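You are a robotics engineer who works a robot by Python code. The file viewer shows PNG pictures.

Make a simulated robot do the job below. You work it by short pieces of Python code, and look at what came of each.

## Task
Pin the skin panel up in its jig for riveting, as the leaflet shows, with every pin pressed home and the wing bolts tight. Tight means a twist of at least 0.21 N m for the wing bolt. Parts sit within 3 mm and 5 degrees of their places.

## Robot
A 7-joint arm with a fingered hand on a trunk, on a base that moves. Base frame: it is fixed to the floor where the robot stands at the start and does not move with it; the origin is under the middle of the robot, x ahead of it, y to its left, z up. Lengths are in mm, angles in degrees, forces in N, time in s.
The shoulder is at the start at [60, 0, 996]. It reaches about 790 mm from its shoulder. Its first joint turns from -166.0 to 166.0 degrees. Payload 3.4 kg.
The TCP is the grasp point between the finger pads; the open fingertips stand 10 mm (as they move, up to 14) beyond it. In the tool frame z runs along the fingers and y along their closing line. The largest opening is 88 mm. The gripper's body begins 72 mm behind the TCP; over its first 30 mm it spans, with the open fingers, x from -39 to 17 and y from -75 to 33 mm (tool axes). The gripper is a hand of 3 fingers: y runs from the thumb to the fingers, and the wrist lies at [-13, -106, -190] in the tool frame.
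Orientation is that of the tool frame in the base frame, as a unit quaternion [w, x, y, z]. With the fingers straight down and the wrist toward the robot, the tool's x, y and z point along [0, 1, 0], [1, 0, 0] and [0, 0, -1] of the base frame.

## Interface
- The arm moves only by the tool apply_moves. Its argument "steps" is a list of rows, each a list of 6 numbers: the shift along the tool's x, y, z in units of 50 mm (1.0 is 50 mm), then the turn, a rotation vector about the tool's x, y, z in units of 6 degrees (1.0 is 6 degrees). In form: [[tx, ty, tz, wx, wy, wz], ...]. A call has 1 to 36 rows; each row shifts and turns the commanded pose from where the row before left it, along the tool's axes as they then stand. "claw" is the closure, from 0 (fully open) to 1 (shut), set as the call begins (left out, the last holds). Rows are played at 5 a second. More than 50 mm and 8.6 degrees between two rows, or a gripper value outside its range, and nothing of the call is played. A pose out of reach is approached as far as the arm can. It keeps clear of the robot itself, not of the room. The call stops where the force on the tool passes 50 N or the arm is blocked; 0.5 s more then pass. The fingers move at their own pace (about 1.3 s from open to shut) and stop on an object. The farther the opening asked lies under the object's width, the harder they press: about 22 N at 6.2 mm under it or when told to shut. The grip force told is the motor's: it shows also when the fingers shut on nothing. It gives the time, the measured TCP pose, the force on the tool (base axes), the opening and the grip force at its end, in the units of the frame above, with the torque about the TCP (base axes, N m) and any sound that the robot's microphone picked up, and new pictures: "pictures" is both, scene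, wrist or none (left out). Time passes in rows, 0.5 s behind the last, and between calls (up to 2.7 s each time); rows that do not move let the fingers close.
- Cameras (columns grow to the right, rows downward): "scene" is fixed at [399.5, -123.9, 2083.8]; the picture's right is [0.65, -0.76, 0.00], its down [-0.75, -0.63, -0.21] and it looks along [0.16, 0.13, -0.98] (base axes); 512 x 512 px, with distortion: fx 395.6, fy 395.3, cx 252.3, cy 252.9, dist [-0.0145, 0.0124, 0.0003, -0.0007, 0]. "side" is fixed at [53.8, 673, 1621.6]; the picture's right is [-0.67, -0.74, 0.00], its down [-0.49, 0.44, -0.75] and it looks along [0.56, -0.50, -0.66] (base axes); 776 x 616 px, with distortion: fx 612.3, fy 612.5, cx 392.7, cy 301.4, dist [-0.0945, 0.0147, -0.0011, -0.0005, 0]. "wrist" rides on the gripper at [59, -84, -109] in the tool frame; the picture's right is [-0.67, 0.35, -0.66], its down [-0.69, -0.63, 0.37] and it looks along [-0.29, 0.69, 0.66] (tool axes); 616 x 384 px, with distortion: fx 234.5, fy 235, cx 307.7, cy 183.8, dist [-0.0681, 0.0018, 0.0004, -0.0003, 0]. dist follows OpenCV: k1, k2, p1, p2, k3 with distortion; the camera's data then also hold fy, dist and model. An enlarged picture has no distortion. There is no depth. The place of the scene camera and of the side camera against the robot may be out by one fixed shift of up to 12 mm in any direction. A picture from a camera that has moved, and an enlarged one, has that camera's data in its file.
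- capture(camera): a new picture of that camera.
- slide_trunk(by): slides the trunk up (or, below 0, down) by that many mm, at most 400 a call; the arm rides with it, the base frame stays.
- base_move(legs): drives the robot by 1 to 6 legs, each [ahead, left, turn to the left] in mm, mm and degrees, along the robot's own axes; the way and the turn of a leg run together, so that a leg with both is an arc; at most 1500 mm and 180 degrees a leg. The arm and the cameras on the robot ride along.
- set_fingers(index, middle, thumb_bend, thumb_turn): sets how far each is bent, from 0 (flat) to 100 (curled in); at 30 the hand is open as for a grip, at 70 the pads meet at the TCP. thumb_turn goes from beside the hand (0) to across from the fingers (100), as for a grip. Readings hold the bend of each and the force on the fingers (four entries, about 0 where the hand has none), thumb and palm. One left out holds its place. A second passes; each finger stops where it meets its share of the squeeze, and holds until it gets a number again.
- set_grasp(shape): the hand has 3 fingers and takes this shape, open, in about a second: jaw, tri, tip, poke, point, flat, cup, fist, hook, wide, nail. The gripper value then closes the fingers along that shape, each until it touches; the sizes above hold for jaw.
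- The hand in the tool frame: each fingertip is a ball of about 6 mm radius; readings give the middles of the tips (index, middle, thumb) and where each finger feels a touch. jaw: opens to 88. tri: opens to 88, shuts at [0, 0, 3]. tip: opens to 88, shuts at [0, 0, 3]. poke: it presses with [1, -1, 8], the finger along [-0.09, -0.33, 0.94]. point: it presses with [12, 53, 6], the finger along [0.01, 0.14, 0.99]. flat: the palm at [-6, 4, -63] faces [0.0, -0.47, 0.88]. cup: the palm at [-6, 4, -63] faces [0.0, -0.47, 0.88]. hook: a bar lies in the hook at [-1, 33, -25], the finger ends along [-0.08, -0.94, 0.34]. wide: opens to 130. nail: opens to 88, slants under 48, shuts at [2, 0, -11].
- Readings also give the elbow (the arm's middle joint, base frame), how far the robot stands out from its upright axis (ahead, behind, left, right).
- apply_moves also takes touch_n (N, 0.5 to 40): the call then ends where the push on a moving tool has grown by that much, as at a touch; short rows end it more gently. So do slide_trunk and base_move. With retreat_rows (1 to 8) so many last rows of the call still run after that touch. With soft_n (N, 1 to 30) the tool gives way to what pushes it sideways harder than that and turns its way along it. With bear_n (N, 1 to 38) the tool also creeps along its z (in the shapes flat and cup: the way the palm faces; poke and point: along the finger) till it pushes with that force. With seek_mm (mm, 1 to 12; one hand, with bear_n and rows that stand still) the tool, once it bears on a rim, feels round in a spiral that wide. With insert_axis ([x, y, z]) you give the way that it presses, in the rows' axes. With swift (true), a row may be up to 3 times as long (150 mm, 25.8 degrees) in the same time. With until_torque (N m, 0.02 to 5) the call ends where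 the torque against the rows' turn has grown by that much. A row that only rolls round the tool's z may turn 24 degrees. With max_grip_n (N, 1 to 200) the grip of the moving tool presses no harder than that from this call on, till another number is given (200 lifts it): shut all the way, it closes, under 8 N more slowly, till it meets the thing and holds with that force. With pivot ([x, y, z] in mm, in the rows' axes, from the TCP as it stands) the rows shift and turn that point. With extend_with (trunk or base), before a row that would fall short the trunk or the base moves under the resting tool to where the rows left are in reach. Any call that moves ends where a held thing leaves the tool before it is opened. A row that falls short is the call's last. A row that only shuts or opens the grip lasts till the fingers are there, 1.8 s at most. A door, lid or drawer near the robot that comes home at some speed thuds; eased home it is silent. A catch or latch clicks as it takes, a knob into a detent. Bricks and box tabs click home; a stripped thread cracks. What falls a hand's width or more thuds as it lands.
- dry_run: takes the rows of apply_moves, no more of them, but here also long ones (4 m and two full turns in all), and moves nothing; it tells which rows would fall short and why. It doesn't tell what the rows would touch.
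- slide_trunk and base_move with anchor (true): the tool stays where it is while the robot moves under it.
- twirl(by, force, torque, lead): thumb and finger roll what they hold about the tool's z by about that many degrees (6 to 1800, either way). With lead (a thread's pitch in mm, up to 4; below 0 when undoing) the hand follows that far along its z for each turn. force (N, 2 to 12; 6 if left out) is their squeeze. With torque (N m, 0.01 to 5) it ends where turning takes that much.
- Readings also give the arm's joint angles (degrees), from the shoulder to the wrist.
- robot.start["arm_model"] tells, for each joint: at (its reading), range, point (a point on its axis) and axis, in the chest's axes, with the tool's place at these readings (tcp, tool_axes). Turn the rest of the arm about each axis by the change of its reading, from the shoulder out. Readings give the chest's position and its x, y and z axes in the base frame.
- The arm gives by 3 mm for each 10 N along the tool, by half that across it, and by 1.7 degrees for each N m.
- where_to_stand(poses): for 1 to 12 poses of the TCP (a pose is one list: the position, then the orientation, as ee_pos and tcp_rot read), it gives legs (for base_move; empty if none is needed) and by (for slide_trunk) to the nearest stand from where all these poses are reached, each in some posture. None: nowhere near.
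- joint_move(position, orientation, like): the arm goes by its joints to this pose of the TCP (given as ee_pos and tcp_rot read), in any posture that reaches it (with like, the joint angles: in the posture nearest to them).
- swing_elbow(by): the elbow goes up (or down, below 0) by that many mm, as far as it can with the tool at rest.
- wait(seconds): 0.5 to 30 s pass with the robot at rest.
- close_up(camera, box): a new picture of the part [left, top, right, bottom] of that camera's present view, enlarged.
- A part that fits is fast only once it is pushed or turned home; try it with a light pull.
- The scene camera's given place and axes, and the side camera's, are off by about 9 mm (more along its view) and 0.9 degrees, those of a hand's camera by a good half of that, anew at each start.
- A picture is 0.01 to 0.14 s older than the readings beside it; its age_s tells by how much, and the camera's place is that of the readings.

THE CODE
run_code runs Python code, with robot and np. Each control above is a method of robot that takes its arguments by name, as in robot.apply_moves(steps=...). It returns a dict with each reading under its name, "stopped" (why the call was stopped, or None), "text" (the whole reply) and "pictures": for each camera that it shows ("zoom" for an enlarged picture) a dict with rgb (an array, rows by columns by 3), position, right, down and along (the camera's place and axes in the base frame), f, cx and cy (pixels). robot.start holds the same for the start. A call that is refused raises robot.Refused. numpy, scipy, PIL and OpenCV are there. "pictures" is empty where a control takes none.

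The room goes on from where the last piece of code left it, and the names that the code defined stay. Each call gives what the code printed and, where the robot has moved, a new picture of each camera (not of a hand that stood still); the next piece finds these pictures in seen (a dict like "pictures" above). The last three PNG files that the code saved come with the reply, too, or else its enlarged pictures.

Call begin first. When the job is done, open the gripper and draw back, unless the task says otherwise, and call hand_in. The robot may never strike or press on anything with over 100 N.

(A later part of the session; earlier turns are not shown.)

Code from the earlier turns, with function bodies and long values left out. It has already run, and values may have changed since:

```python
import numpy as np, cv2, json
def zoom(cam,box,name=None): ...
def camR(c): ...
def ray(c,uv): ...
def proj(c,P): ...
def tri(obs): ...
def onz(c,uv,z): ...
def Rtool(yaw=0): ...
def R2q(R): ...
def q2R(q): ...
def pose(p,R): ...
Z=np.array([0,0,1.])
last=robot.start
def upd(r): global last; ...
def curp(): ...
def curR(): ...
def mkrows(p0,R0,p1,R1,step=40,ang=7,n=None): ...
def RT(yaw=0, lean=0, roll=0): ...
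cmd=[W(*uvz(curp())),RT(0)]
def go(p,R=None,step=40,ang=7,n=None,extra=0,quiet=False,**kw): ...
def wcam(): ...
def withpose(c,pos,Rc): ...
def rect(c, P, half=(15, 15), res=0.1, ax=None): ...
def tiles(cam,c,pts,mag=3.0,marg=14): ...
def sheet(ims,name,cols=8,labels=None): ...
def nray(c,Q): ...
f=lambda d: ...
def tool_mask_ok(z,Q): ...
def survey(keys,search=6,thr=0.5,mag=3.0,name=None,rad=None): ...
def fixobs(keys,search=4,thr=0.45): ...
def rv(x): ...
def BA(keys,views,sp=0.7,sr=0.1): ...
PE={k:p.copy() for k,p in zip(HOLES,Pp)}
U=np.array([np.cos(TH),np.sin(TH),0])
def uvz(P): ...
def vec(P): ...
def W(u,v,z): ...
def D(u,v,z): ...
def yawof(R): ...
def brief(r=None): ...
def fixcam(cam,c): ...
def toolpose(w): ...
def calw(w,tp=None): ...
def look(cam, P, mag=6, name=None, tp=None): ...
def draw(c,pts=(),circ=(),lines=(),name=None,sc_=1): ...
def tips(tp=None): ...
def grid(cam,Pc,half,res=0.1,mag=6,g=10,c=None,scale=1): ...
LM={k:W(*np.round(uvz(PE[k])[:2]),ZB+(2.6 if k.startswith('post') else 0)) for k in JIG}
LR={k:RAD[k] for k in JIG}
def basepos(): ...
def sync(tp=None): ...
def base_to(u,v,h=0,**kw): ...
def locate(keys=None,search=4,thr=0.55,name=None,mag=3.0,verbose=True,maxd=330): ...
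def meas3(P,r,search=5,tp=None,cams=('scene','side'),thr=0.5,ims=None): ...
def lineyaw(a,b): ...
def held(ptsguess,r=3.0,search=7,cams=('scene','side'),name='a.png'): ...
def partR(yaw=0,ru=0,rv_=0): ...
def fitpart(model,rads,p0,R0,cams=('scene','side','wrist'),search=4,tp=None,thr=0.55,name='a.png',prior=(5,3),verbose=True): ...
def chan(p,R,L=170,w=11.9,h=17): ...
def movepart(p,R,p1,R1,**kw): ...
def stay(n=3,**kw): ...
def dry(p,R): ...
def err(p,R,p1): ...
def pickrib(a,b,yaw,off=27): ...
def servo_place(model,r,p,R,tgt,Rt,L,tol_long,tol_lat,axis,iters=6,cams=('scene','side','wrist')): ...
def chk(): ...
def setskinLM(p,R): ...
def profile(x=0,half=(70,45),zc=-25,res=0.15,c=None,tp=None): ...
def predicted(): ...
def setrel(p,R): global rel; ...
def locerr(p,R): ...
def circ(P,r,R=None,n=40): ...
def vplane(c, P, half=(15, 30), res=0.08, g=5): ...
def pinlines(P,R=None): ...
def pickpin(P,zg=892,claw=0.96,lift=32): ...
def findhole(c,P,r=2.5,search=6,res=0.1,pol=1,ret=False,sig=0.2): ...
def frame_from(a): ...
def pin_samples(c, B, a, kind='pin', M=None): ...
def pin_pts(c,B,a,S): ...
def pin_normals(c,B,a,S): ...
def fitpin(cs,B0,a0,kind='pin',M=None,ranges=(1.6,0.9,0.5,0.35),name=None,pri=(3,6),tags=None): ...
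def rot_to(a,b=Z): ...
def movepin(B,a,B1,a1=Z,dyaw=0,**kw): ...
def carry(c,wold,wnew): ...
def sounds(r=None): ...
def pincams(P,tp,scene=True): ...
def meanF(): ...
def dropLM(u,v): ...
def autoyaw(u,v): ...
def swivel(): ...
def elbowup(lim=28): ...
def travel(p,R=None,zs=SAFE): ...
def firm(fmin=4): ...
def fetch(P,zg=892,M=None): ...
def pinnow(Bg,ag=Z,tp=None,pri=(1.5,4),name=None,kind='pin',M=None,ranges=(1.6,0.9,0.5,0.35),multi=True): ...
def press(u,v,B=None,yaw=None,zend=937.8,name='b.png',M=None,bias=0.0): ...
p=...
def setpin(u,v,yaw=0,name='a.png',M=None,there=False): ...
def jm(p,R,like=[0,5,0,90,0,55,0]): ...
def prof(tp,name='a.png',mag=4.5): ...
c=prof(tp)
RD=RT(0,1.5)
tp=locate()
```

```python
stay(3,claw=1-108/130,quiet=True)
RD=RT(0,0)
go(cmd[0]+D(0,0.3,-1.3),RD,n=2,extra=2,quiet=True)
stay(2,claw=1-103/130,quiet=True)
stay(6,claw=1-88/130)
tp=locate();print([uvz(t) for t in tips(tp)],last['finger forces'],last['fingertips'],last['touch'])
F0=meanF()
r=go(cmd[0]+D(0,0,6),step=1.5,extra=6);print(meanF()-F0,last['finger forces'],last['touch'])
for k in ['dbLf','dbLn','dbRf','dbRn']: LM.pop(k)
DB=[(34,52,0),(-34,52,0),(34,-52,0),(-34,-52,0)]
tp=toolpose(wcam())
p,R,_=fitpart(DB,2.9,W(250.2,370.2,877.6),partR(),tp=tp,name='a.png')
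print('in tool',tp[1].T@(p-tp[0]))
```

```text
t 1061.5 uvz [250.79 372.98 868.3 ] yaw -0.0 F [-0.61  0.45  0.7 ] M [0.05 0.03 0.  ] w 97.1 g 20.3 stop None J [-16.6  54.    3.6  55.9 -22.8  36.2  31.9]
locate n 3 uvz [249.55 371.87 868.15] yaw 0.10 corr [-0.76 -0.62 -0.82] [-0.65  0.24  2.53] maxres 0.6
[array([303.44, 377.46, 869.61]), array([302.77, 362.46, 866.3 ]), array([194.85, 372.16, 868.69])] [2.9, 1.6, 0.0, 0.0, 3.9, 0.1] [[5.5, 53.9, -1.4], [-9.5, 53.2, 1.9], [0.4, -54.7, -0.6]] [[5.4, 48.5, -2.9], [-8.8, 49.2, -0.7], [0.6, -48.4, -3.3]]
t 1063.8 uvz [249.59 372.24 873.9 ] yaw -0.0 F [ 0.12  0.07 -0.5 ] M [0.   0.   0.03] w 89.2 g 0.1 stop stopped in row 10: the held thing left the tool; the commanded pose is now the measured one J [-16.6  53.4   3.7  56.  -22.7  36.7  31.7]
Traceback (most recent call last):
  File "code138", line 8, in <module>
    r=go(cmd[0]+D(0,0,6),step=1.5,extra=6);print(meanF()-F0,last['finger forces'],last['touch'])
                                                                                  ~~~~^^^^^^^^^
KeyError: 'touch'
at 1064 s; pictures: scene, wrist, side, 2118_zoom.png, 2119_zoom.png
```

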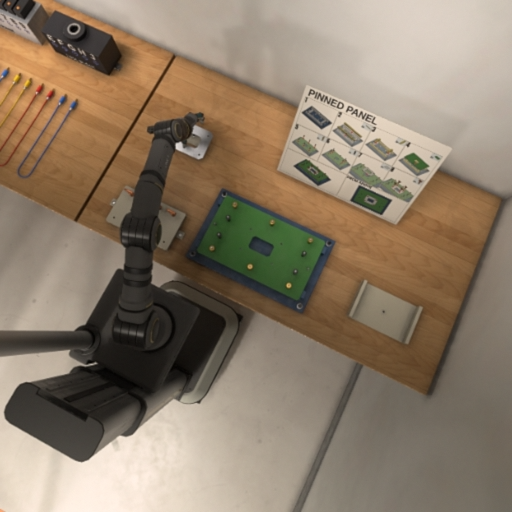

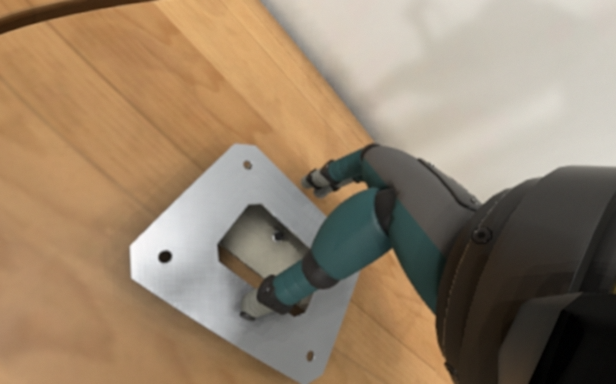

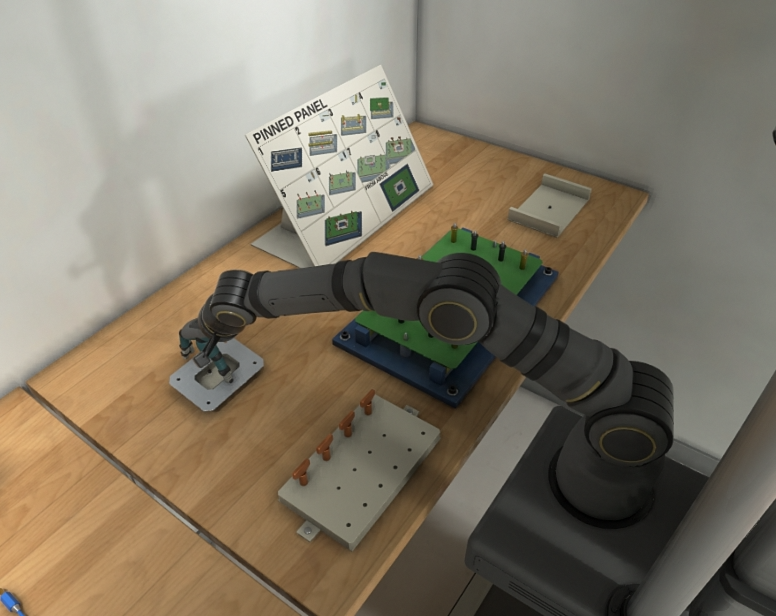

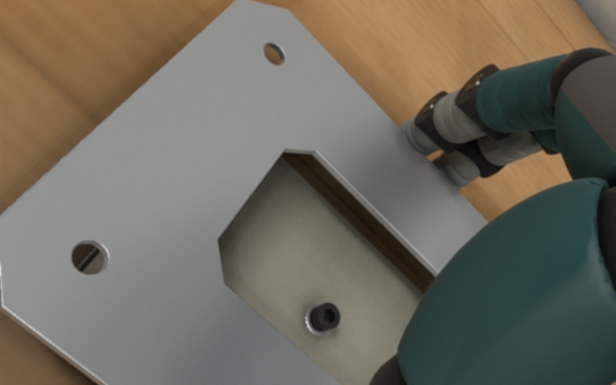

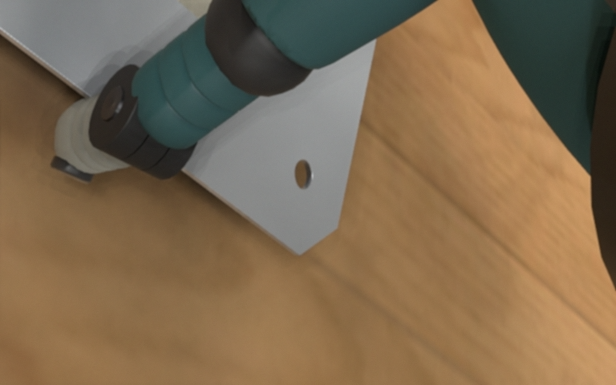

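```python
print(last['text'])
for k in ['dbLf','dbLn','dbRf','dbRn']: LM.pop(k)
DB=[(34,52,0),(-34,52,0),(34,-52,0),(-34,-52,0)]
tp=toolpose(wcam())
c1=look('side',W(225,370,868),5);c2=look('scene',W(225,370,868),7)
sheet([c1['rgb'],c2['rgb']],'b.png',2)
```

```text
clock: 1063.8
ee_pos: [766.9, 450.0, 873.9]
tcp_rot: [0.0, 0.621, 0.783, 0.001]
ft_force: [0.1, 0.1, -0.5]
mean force: [-0.14, -0.25, 4.5]
moment: [0.0, 0.0, 0.03]
grip_width: 89.2
grasp_force: 0.1
shape: wide
bend: [32.0, 30.0, 24.0, 100.0]
finger forces: [0.0, 0.2, 0.1, 0.1, 0.1, 0.1]
fingertips: [[5.5, 45.8, 3.0], [-8.7, 50.2, 3.7], [1.1, -53.6, -1.2]]
joint angles: [-16.6, 53.4, 3.7, 56.0, -22.7, 36.7, 31.7]
elbow: [410.5, 252.2, 1135.7]
joints allow a turn about the tool's z of: [30.0, -50.0]
trunk travel left (down, up): [-480.0, 110.0]
robot x, y, heading: [154.0, 122.5, 12.7]
stands out: [736.0, 270.0, 270.0, 272.0]
chest position: [150.6, 121.8, 1007.8]
chest axes: [[0.9748, 0.2233, -0.0001], [-0.2233, 0.9748, -0.0009], [-0.0001, 0.0009, 1.0]]
stopped in row 10: the held thing left the tool; the commanded pose is now the measured one
at 1064 s; pictures: b.png
```

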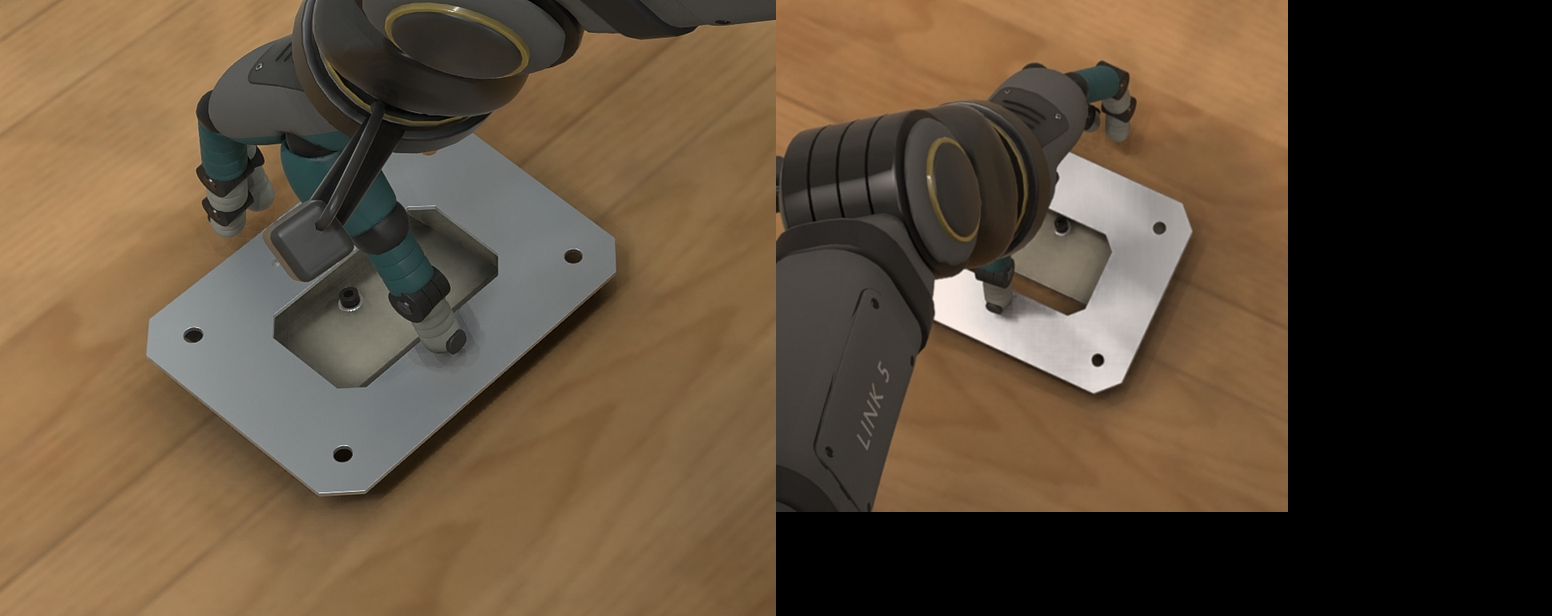

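```python
go(cmd[0]+D(0,0,10),step=1,extra=2)
go(cmd[0]+D(0,0,40),step=8,extra=2)
print(sounds())
tp=toolpose(wcam())
p,R,_=fitpart(DB,2.9,W(228,370,871.6),partR(),tp=tp,name='a.png',search=8,prior=(8,5))
c1=look('side',W(225,370,868),5);c2=look('wrist',W(225,370,868),2,tp=tp)
sheet([c1['rgb'],c2['rgb']],'b.png',2)
```

```text
t 1066.7 uvz [250.22 372.71 884.9 ] yaw -0.0 F [ 1.01  0.38 -0.5 ] M [-0.01  0.    0.01] w 87.7 g 0.0 stop None J [-16.4  52.8   4.   55.2 -22.4  38.1  31.1]
t 1068.3 uvz [250.38 371.64 925.8 ] yaw -0.0 F [-0.53 -0.08 -0.3 ] M [-0.02 -0.01 -0.02] w 87.7 g 0.1 stop None J [-15.9  50.6   5.2  51.4 -21.1  43.8  28.5]
[]
part n 9 uvz [226.47 370.75 871.73] yaw,ru,rv [ 0.08 -0.08 -0.01] maxres mm 0.61
at 1068 s; pictures: scene, wrist, side, a.png, b.png
```

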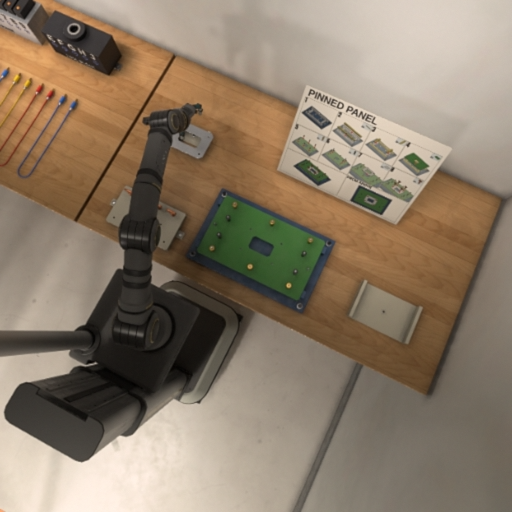

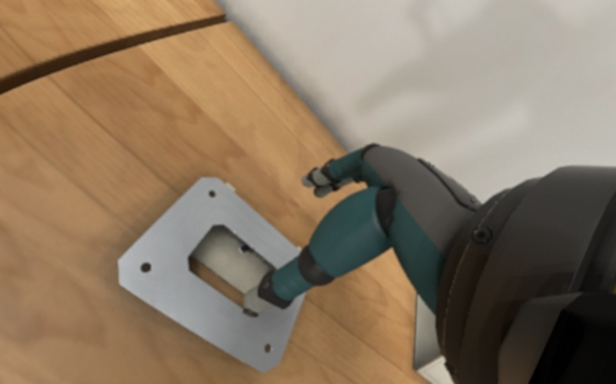

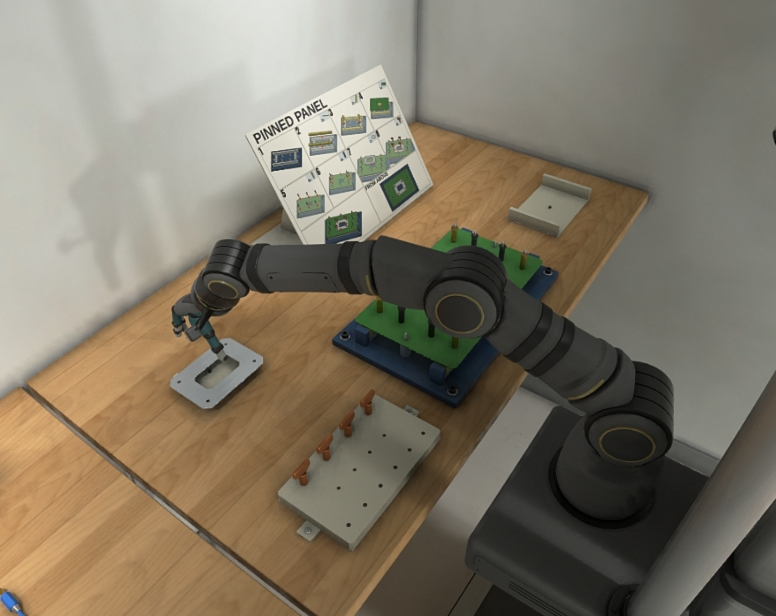

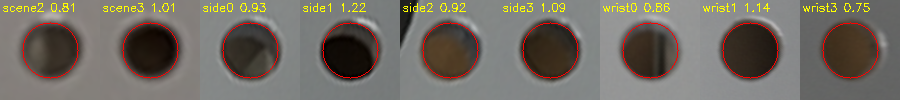

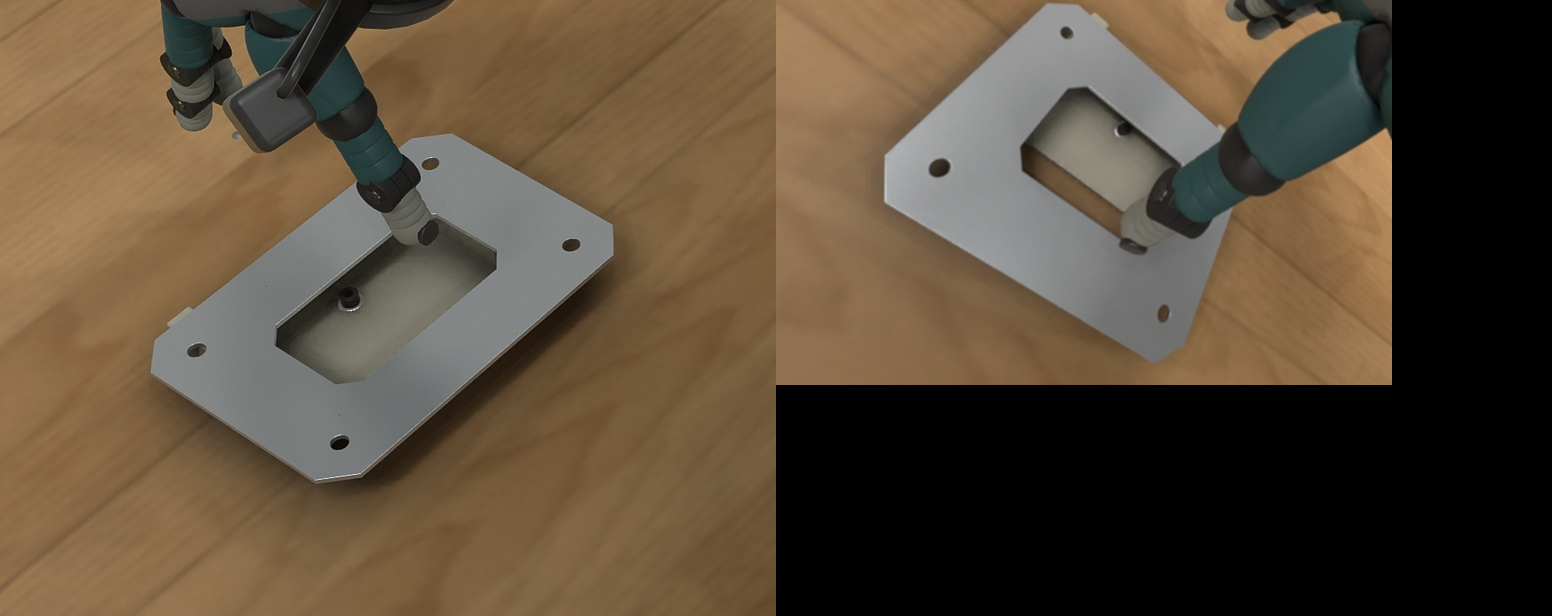

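```python
DP,DR=p.copy(),R.copy()
go(W(250,372,990),step=25,quiet=True)
go(W(100,280,1000),step=35,quiet=True)
go(W(0,0,990),RT(15),step=35,quiet=True,extra=1)
def prof(tp,mag=6):
    c=look('side',tp[0]+20*Z,mag)
    yy=tp[1][:,1].copy();yy[2]=0;yy/=np.linalg.norm(yy)
    res=0.18
    im,ok,back=rect(c,tp[0]+25*Z,(65,50),res,ax=(-yy,-Z));im=np.ascontiguousarray(im);ov=im.copy()
    H_,W_=im.shape[:2]
    for y in range(-80,81,10):
        X=int(W_//2-y/res);cv2.line(ov,(X,0),(X,H_),(255,0,0),1);cv2.putText(im,str(y),(X+2,12),0,0.4,(255,255,0),1)
    for z_ in range(-20,71,10):
        Y=int(H_//2-(z_-25)/res);cv2.line(ov,(0,Y),(W_,Y),(255,0,0),1);cv2.putText(im,str(z_),(0,Y-2),0,0.4,(255,255,0),1)
    return cv2.addWeighted(im,0.7,ov,0.3,0)
ims=[];wi=[]
for shp,wd in [('nail',40),('nail',27),('jaw',27),('tip',27)]:
    if last['shape']!=shp: upd(robot.set_grasp(shape=shp))
    stay(8,claw=1-wd/88,quiet=True)
    print(shp,last['grip_width'],last['fingertips'],last['bend'])
    tp=toolpose(wcam());ims.append(prof(tp));wi.append(look('wrist',tp[0],2.5,tp=tp)['rgb'])
sheet(ims,'a.png',2);sheet(wi,'b.png',2)
```

```text
nail 40.9 [[0.4, 26.4, -10.6], [-7.8, -2.8, -40.0], [1.1, -26.8, -11.5]] [59.0, 93.0, 38.0, 100.0]
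nail 27.0 [[0.2, 19.8, -11.2], [-8.6, -3.2, -39.0], [2.0, -21.2, -10.7]] [69.0, 93.0, 50.0, 100.0]
jaw 27.8 [[5.1, 19.0, 3.1], [-8.8, 19.6, 3.0], [0.7, -20.3, 2.0]] [58.0, 58.0, 57.0, 100.0]
tip 28.6 [[0.0, 20.3, 3.4], [-7.6, -2.8, -38.9], [-0.2, -20.3, 1.9]] [57.0, 93.0, 57.0, 100.0]
at 1088 s; pictures: scene, wrist, side, a.png, b.png
```

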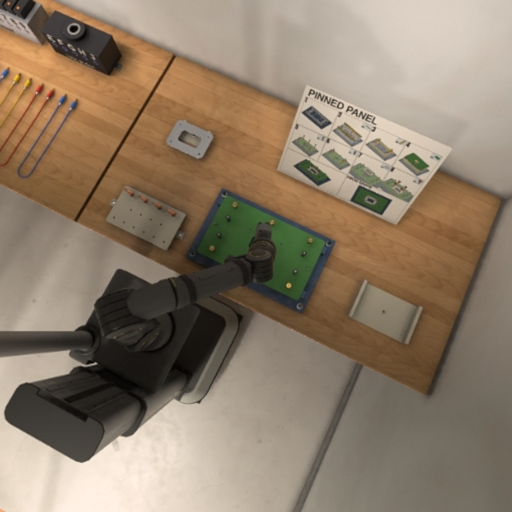

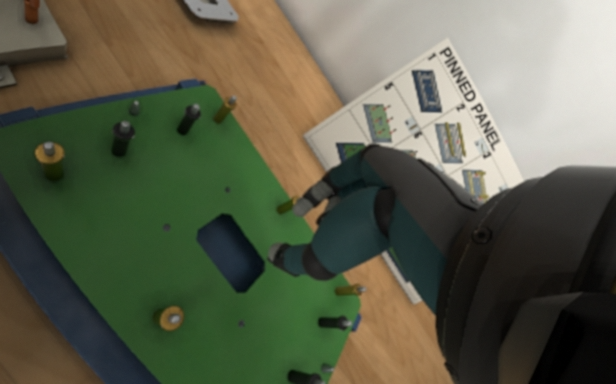

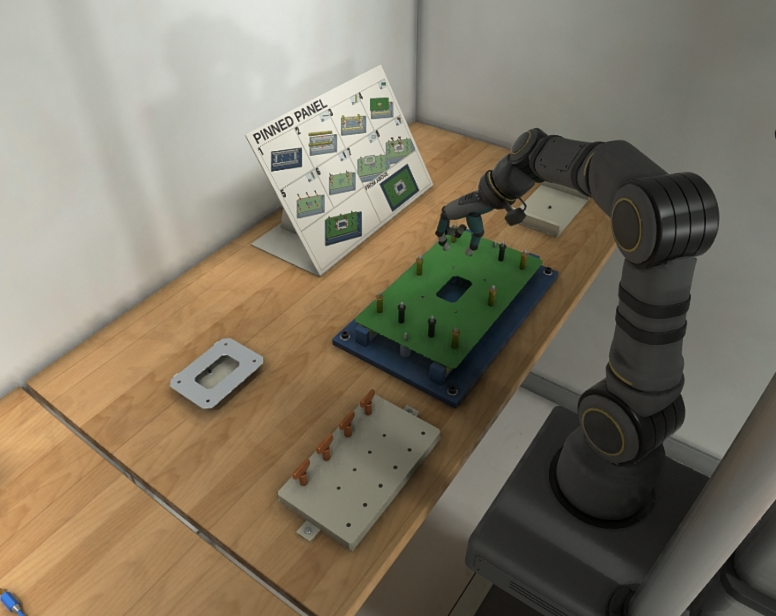

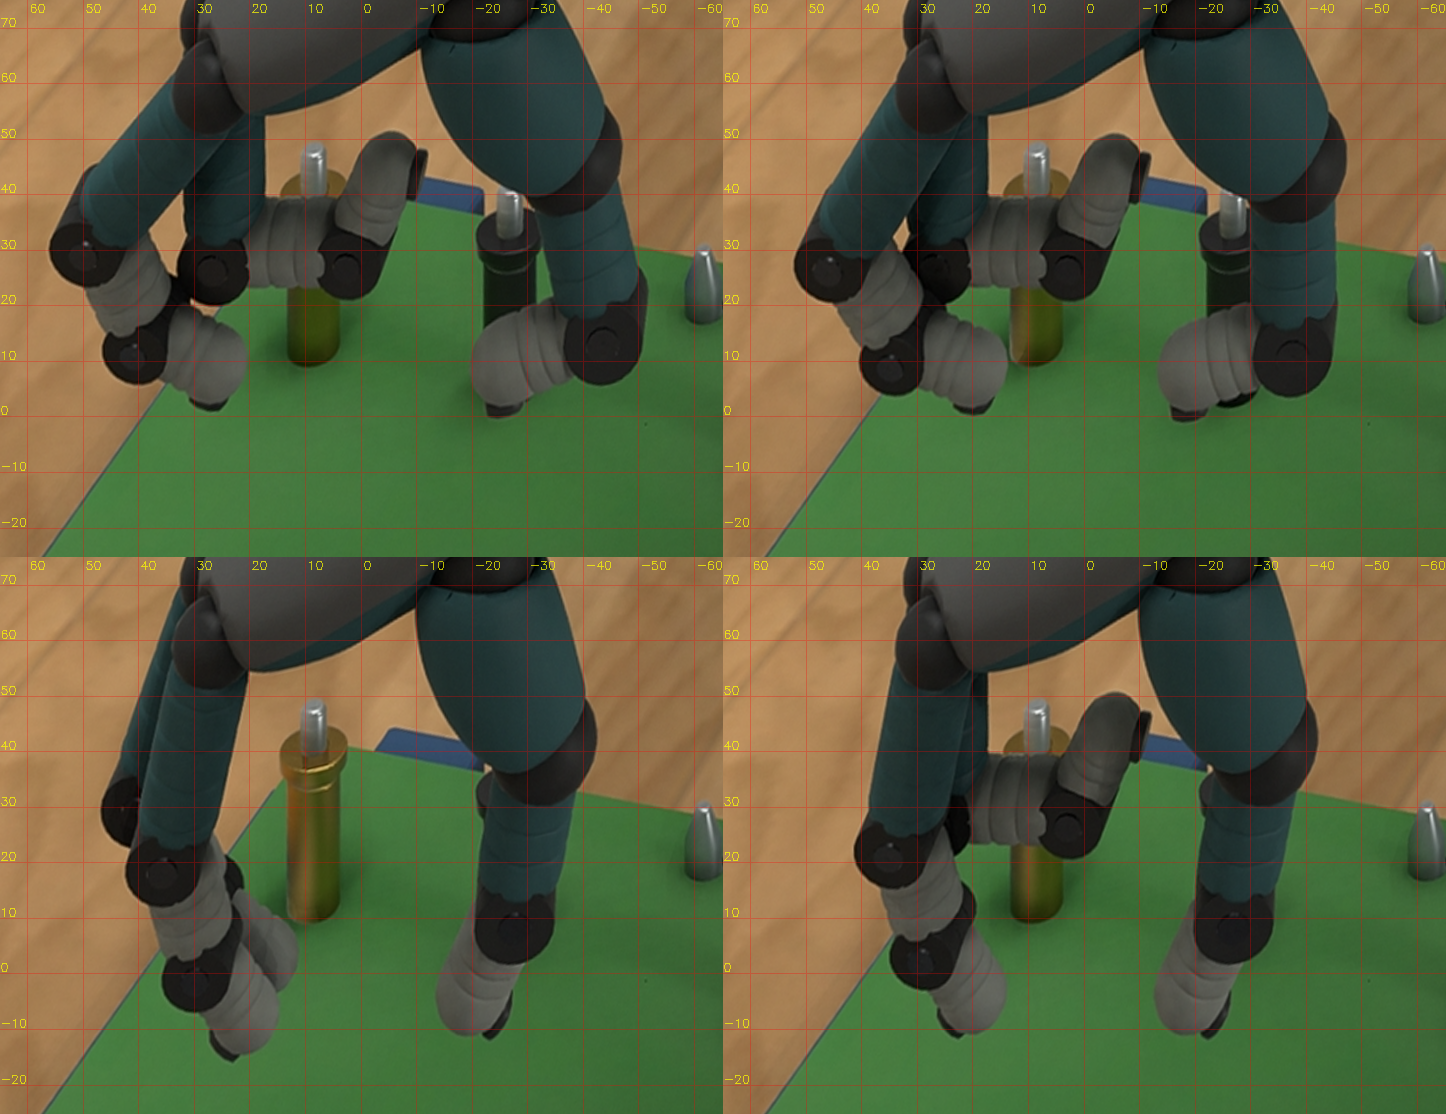

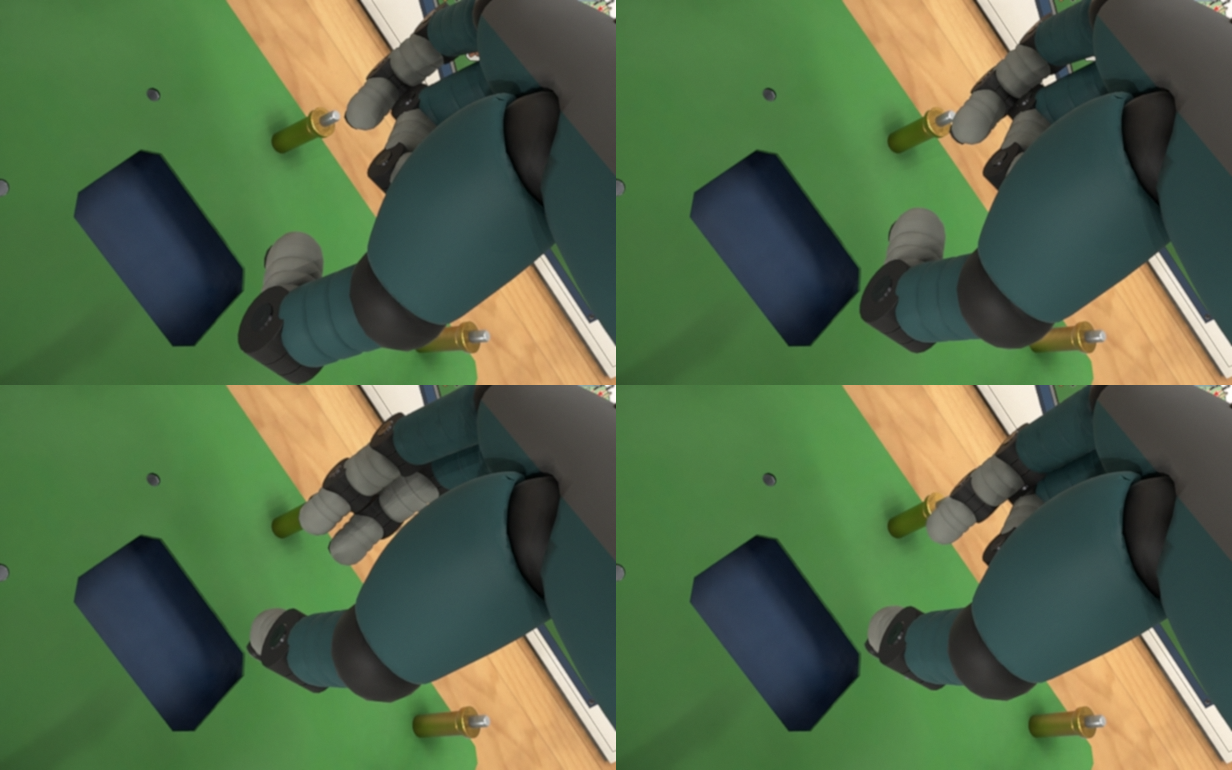

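```python
upd(robot.set_grasp(shape='jaw'))
stay(6,claw=1-38/88,quiet=True)
go(W(100,280,1000),RT(0),step=35,quiet=True)
g=uvz(DP);GU,GV=g[0]-35,g[1]+5
RD=RT(0,1)
go(W(GU,GV,985),RD,step=35,quiet=True)
go(W(GU,GV,895),RD,step=15,extra=3)
def dbLM(p,R):
    for i,m in enumerate(DB): LM['db%d'%i]=p+R@np.array(m,float);LR['db%d'%i]=2.9
def dbLMoff():
    for i in range(4): LM.pop('db%d'%i,None)
dbLM(DP,DR)
tp=locate();sync(tp)
go(W(GU,GV,886),RD,step=3,extra=2,quiet=True)
tp=locate();print([uvz(t) for t in tips(tp)],'near strip u from %.1f to %.1f'%(g[0]-49,g[0]-21))
c1=look('side',W(GU,GV,875),6);c2=look('wrist',W(GU,GV,875),2.5,tp=tp)
sheet([c1['rgb'],c2['rgb']],'b.png',2)
```

```text
t 1097.7 uvz [190.98 374.6  895.2 ] yaw -0.1 F [0.14 0.17 0.3 ] M [-0.03 -0.    0.04] w 38.0 g 0.0 stop None J [-19.9  37.1   1.4  79.9 -27.4  29.5  40.5]
locate n 2 uvz [191.42 374.27 895.59] yaw -0.02 corr [ 0.13 -0.31  0.  ] [-0.04  0.06  0.06] maxres 0.1
locate n 2 uvz [191.46 376.55 886.4 ] yaw 0.00 corr [ 0.2   0.67 -0.3 ] [-0.06  0.17 -0.31] maxres 0.2
[array([216.12, 381.95, 883.67]), array([216.02, 366.95, 883.74]), array([166.11, 376.55, 883.62])] near strip u from 177.5 to 205.5
at 1099 s; pictures: scene, wrist, side, b.png
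```

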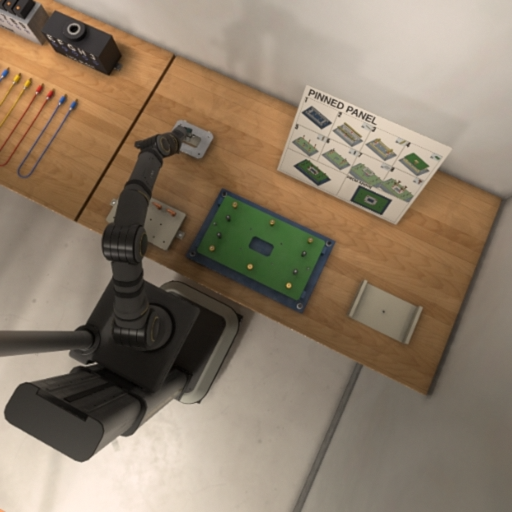

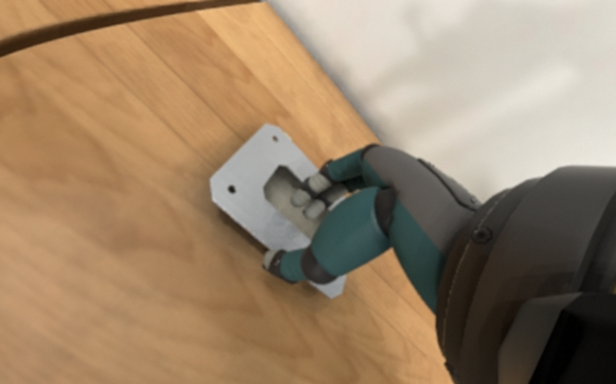

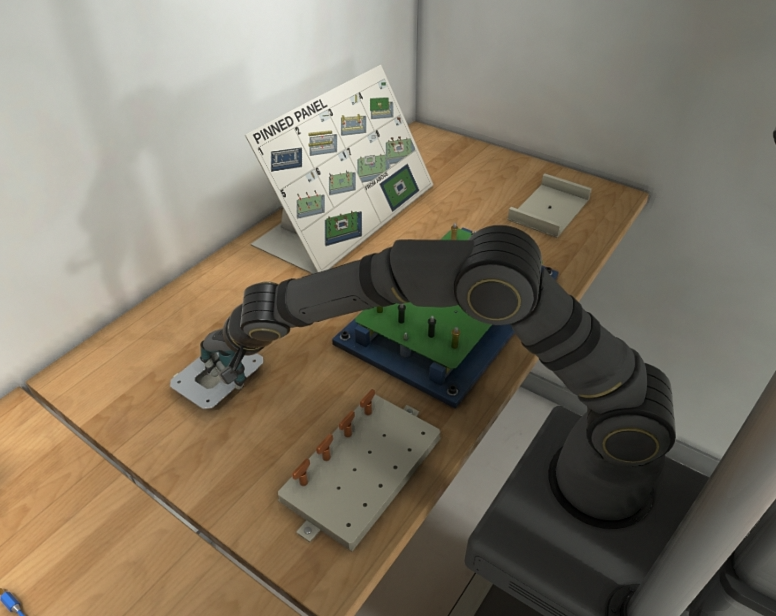

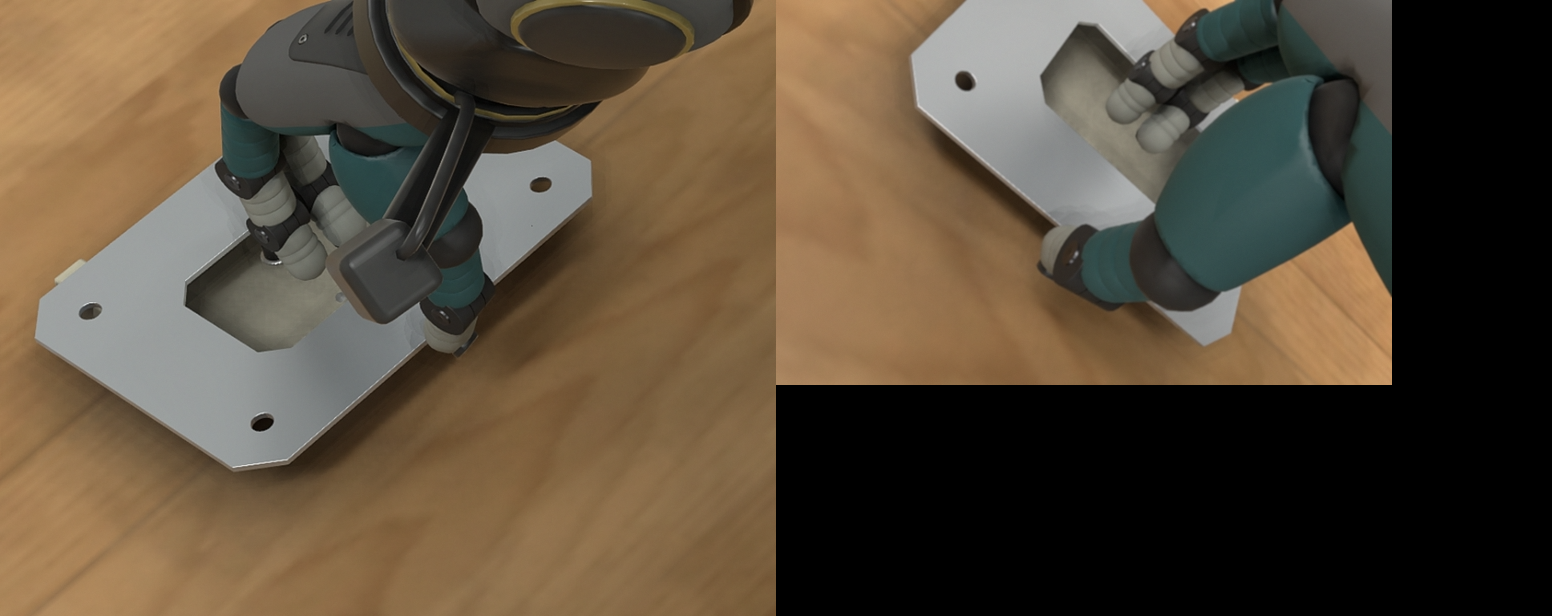

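```python
r=go(W(GU+1,GV-0.5,869.5),RD,step=3,touch_n=2,extra=2)
tp=locate();print([uvz(t) for t in tips(tp)])
stay(3,claw=1-30/88);print(last['finger forces'])
stay(5,claw=1-23/88);print(last['finger forces'],last['fingertips'],last.get('touch'))
dbLMoff()
tp=toolpose(wcam())
p,R,_=fitpart(DB,2.9,DP,DR,tp=tp,name='a.png')
print('in tool',tp[1].T@(p-tp[0]))
```

```text
t 1100.8 uvz [191.72 375.55 869.8 ] yaw 0.0 F [ 1.12 -0.47 -0.5 ] M [ 0.02 -0.    0.  ] w 38.0 g 0.2 stop None J [-21.2  39.8  -0.3  80.6 -28.6  26.2  42.9]
locate n 2 uvz [192.28 375.56 869.58] yaw 0.01 corr [ 0.74 -0.19 -0.57] [-0.24  0.59 -0.55] maxres 0.5
[array([216.94, 380.97, 866.87]), array([216.84, 365.97, 866.91]), array([166.93, 375.56, 866.8 ])]
t 1102.3 uvz [191.74 375.65 869.8 ] yaw 0.0 F [-0.29  0.07 -0.2 ] M [-0.03  0.02 -0.02] w 28.7 g 0.1 stop None J [-21.2  39.8  -0.3  80.6 -28.6  26.2  42.9]
[0.0, 0.0, 0.0, 0.0, 0.1, 0.0]
t 1104.4 uvz [191.74 375.65 869.7 ] yaw 0.0 F [-0.22 -0.05 -0.6 ] M [-0.01 -0.03 -0.01] w 19.7 g 0.1 stop None J [-21.2  39.8  -0.3  80.6 -28.6  26.2  42.9]
[0.1, 0.0, 0.0, 0.0, 0.2, 0.0] [[4.5, 16.3, 5.1], [-8.8, 16.1, 2.9], [0.1, -17.5, 2.3]] None
part n 8 uvz [227.85 370.75 874.94] yaw,ru,rv [ 1.83 -0.39  3.54] maxres mm 0.52
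in tool [-5.06 36.38 -4.19]
at 1104 s; pictures: scene, wrist, side, a.png
```

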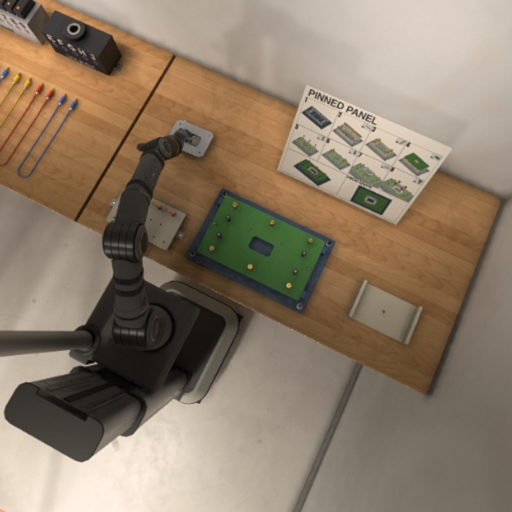

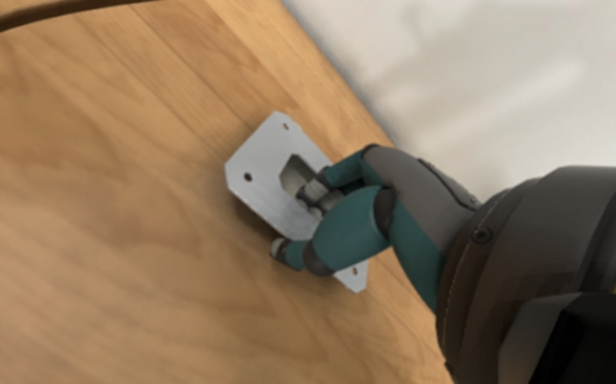

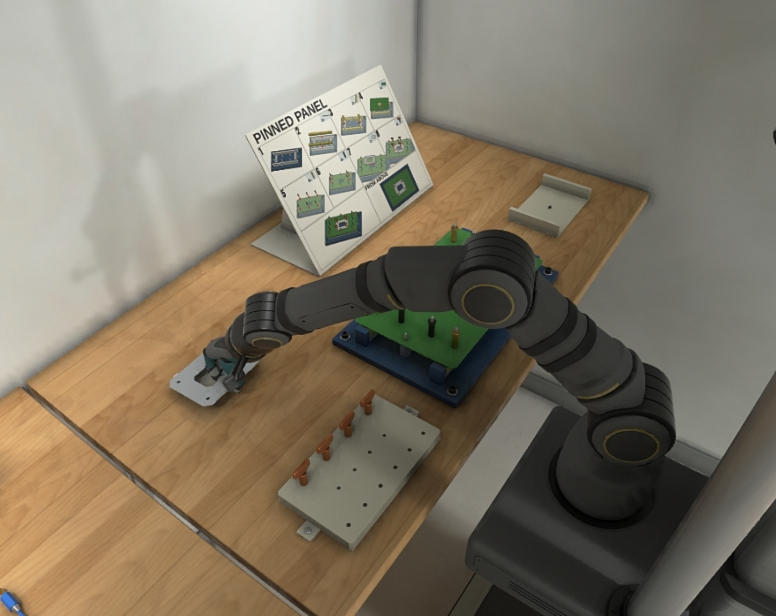

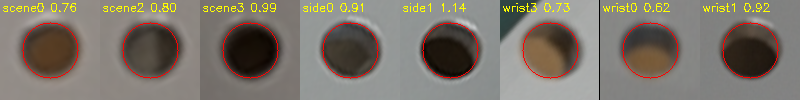

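```python
def dbl(p,R,**kw):
    tp=toolpose(wcam())
    p,R,_=fitpart(DB,2.9,p,R,tp=tp,**kw)
    e1=p+R@np.array([-49,0,-1]);e2=p+R@np.array([-21,0,-1])
    print('    in tool: centre',tp[1].T@(p-tp[0]),'outer edge',tp[1].T@(e1-tp[0]),'inner edge',tp[1].T@(e2-tp[0]))
    return p,R,tp
for wd in (19,16):
    stay(4,claw=1-wd/88,quiet=True);print(wd,last['grip_width'],last['grasp_force'],last['finger forces'],last['fingertips'],last.get('touch'))
    p,R,tp=dbl(p,R)
    if last['finger forces'][4]>3: break
c1=look('side',W(GU,GV,875),6);c2=look('wrist',W(GU,GV,875),2.5,tp=tp)
sheet([c1['rgb'],c2['rgb']],'b.png',2)
```

```text
19 20.4 0.0 [0.4, 0.0, 0.0, 0.0, 0.3, 0.0] [[5.0, 16.0, 3.6], [-9.5, 15.9, 3.4], [0.1, -17.5, 2.3]] [[6.2, 14.5, -4.0], None, None]
part n 8 uvz [227.71 370.79 874.52] yaw,ru,rv [ 1.9  -0.45  2.89] maxres mm 0.70
    in tool: centre [-4.95 36.19 -3.77] outer edge [ -6.54 -12.73  -6.22] inner edge [-5.64 15.18 -4.25]
16 10.3 0.7 [0.1, 0.1, 0.0, 0.0, 0.3, 0.1] [[5.2, 9.7, 3.1], [-9.3, 10.1, 3.2], [0.1, -11.8, 2.2]] None
part n 1 uvz [228.46 373.63 875.67] yaw,ru,rv [ 2.67 -0.83  2.62] maxres mm 0.00
    in tool: centre [-2.17 37.   -4.9 ] outer edge [ -4.43 -11.91  -7.14] inner edge [-3.15 16.   -5.29]
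at 1107 s; pictures: scene, wrist, side, a.png, b.png
```

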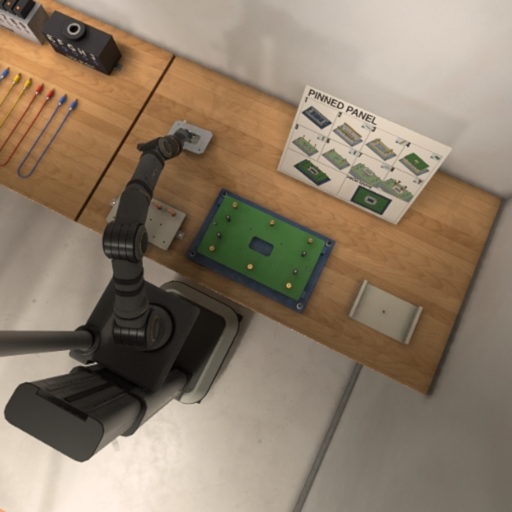

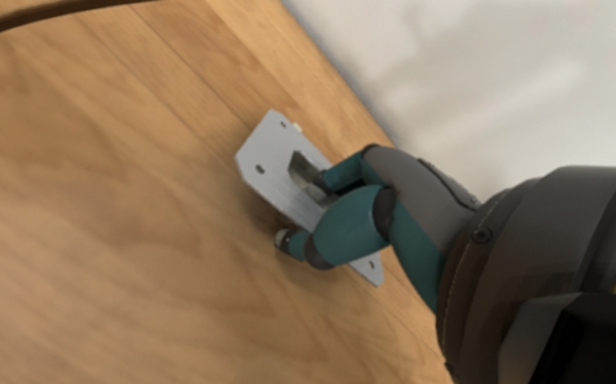

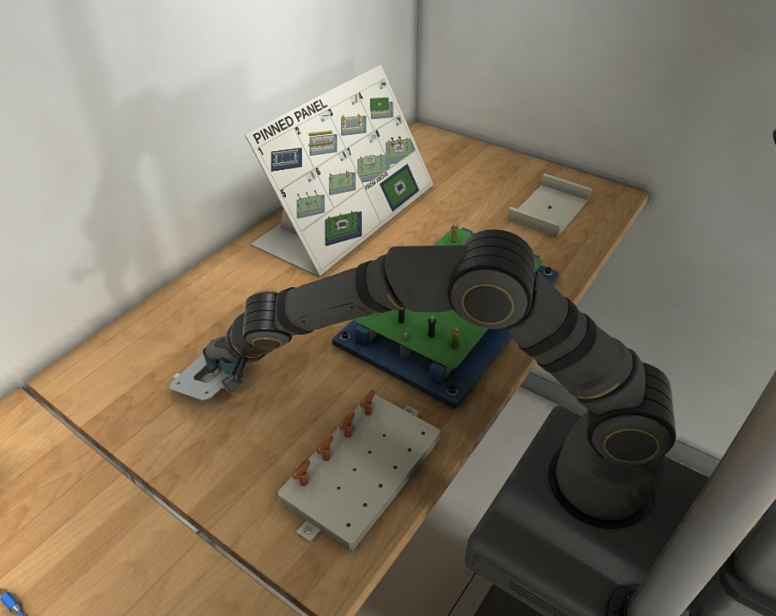

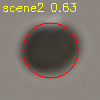

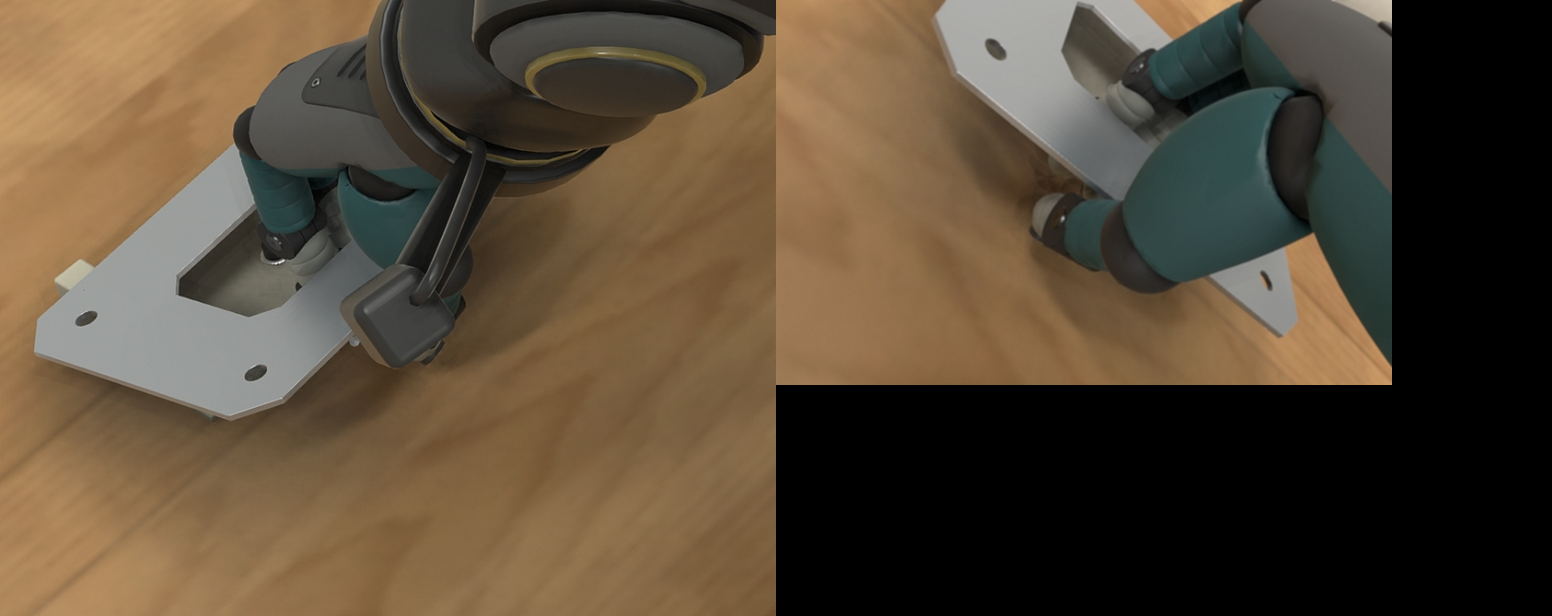

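```python
tp=toolpose(wcam())
cs=[look('side',W(225,370,880),5),look('wrist',W(225,370,880),1.6,tp=tp),look('scene',W(225,370,880),7)]
OUT=[(49,57),(39,67),(-39,67),(-49,57),(-49,-57),(-39,-67),(39,-67),(49,-57)]
WIN=[(21,30),(15,36),(-15,36),(-21,30),(-21,-30),(-15,-36),(15,-36),(21,-30)]
def dbdraw(c,p,R):
    im=np.ascontiguousarray(c['rgb'].copy())
    for poly in (OUT,WIN):
        q=proj(c,np.array([p+R@np.array([a,b,0]) for a,b in poly]))
        cv2.polylines(im,[np.round(q*16).astype(np.int32)],True,(255,0,0),1,cv2.LINE_AA,4)
    for m in DB:
        q=proj(c,np.array([p+R@(np.array(m)+2.9*np.array([np.cos(t),np.sin(t),0])) for t in np.linspace(0,6.28,16)]))
        cv2.polylines(im,[np.round(q*16).astype(np.int32)],True,(255,0,0),1,cv2.LINE_AA,4)
    return im
R0=partR(0,0,16);far=W(272,370.7,871.6);p0=far-R0@np.array([49,0,0])
p,R,_=fitpart(DB,2.9,p0,R0,tp=tp,search=7,prior=(6,6),thr=0.5)
e1=p+R@np.array([-49,0,-1]);e2=p+R@np.array([-21,0,-1])
print('    in tool: centre',tp[1].T@(p-tp[0]),'outer edge',tp[1].T@(e1-tp[0]),'inner edge',tp[1].T@(e2-tp[0]))
sheet([dbdraw(c,p,R) for c in cs],'b.png',2)
```

```text
part n 6 uvz [227.72 372.25 883.23] yaw,ru,rv [ 4.66 -0.98 14.08] maxres mm 0.33
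    in tool: centre [ -3.53  36.41 -12.48] outer edge [ -7.44 -10.96 -24.41] inner edge [ -5.22  15.96 -17.04]
at 1107 s; pictures: a.png, b.png
```

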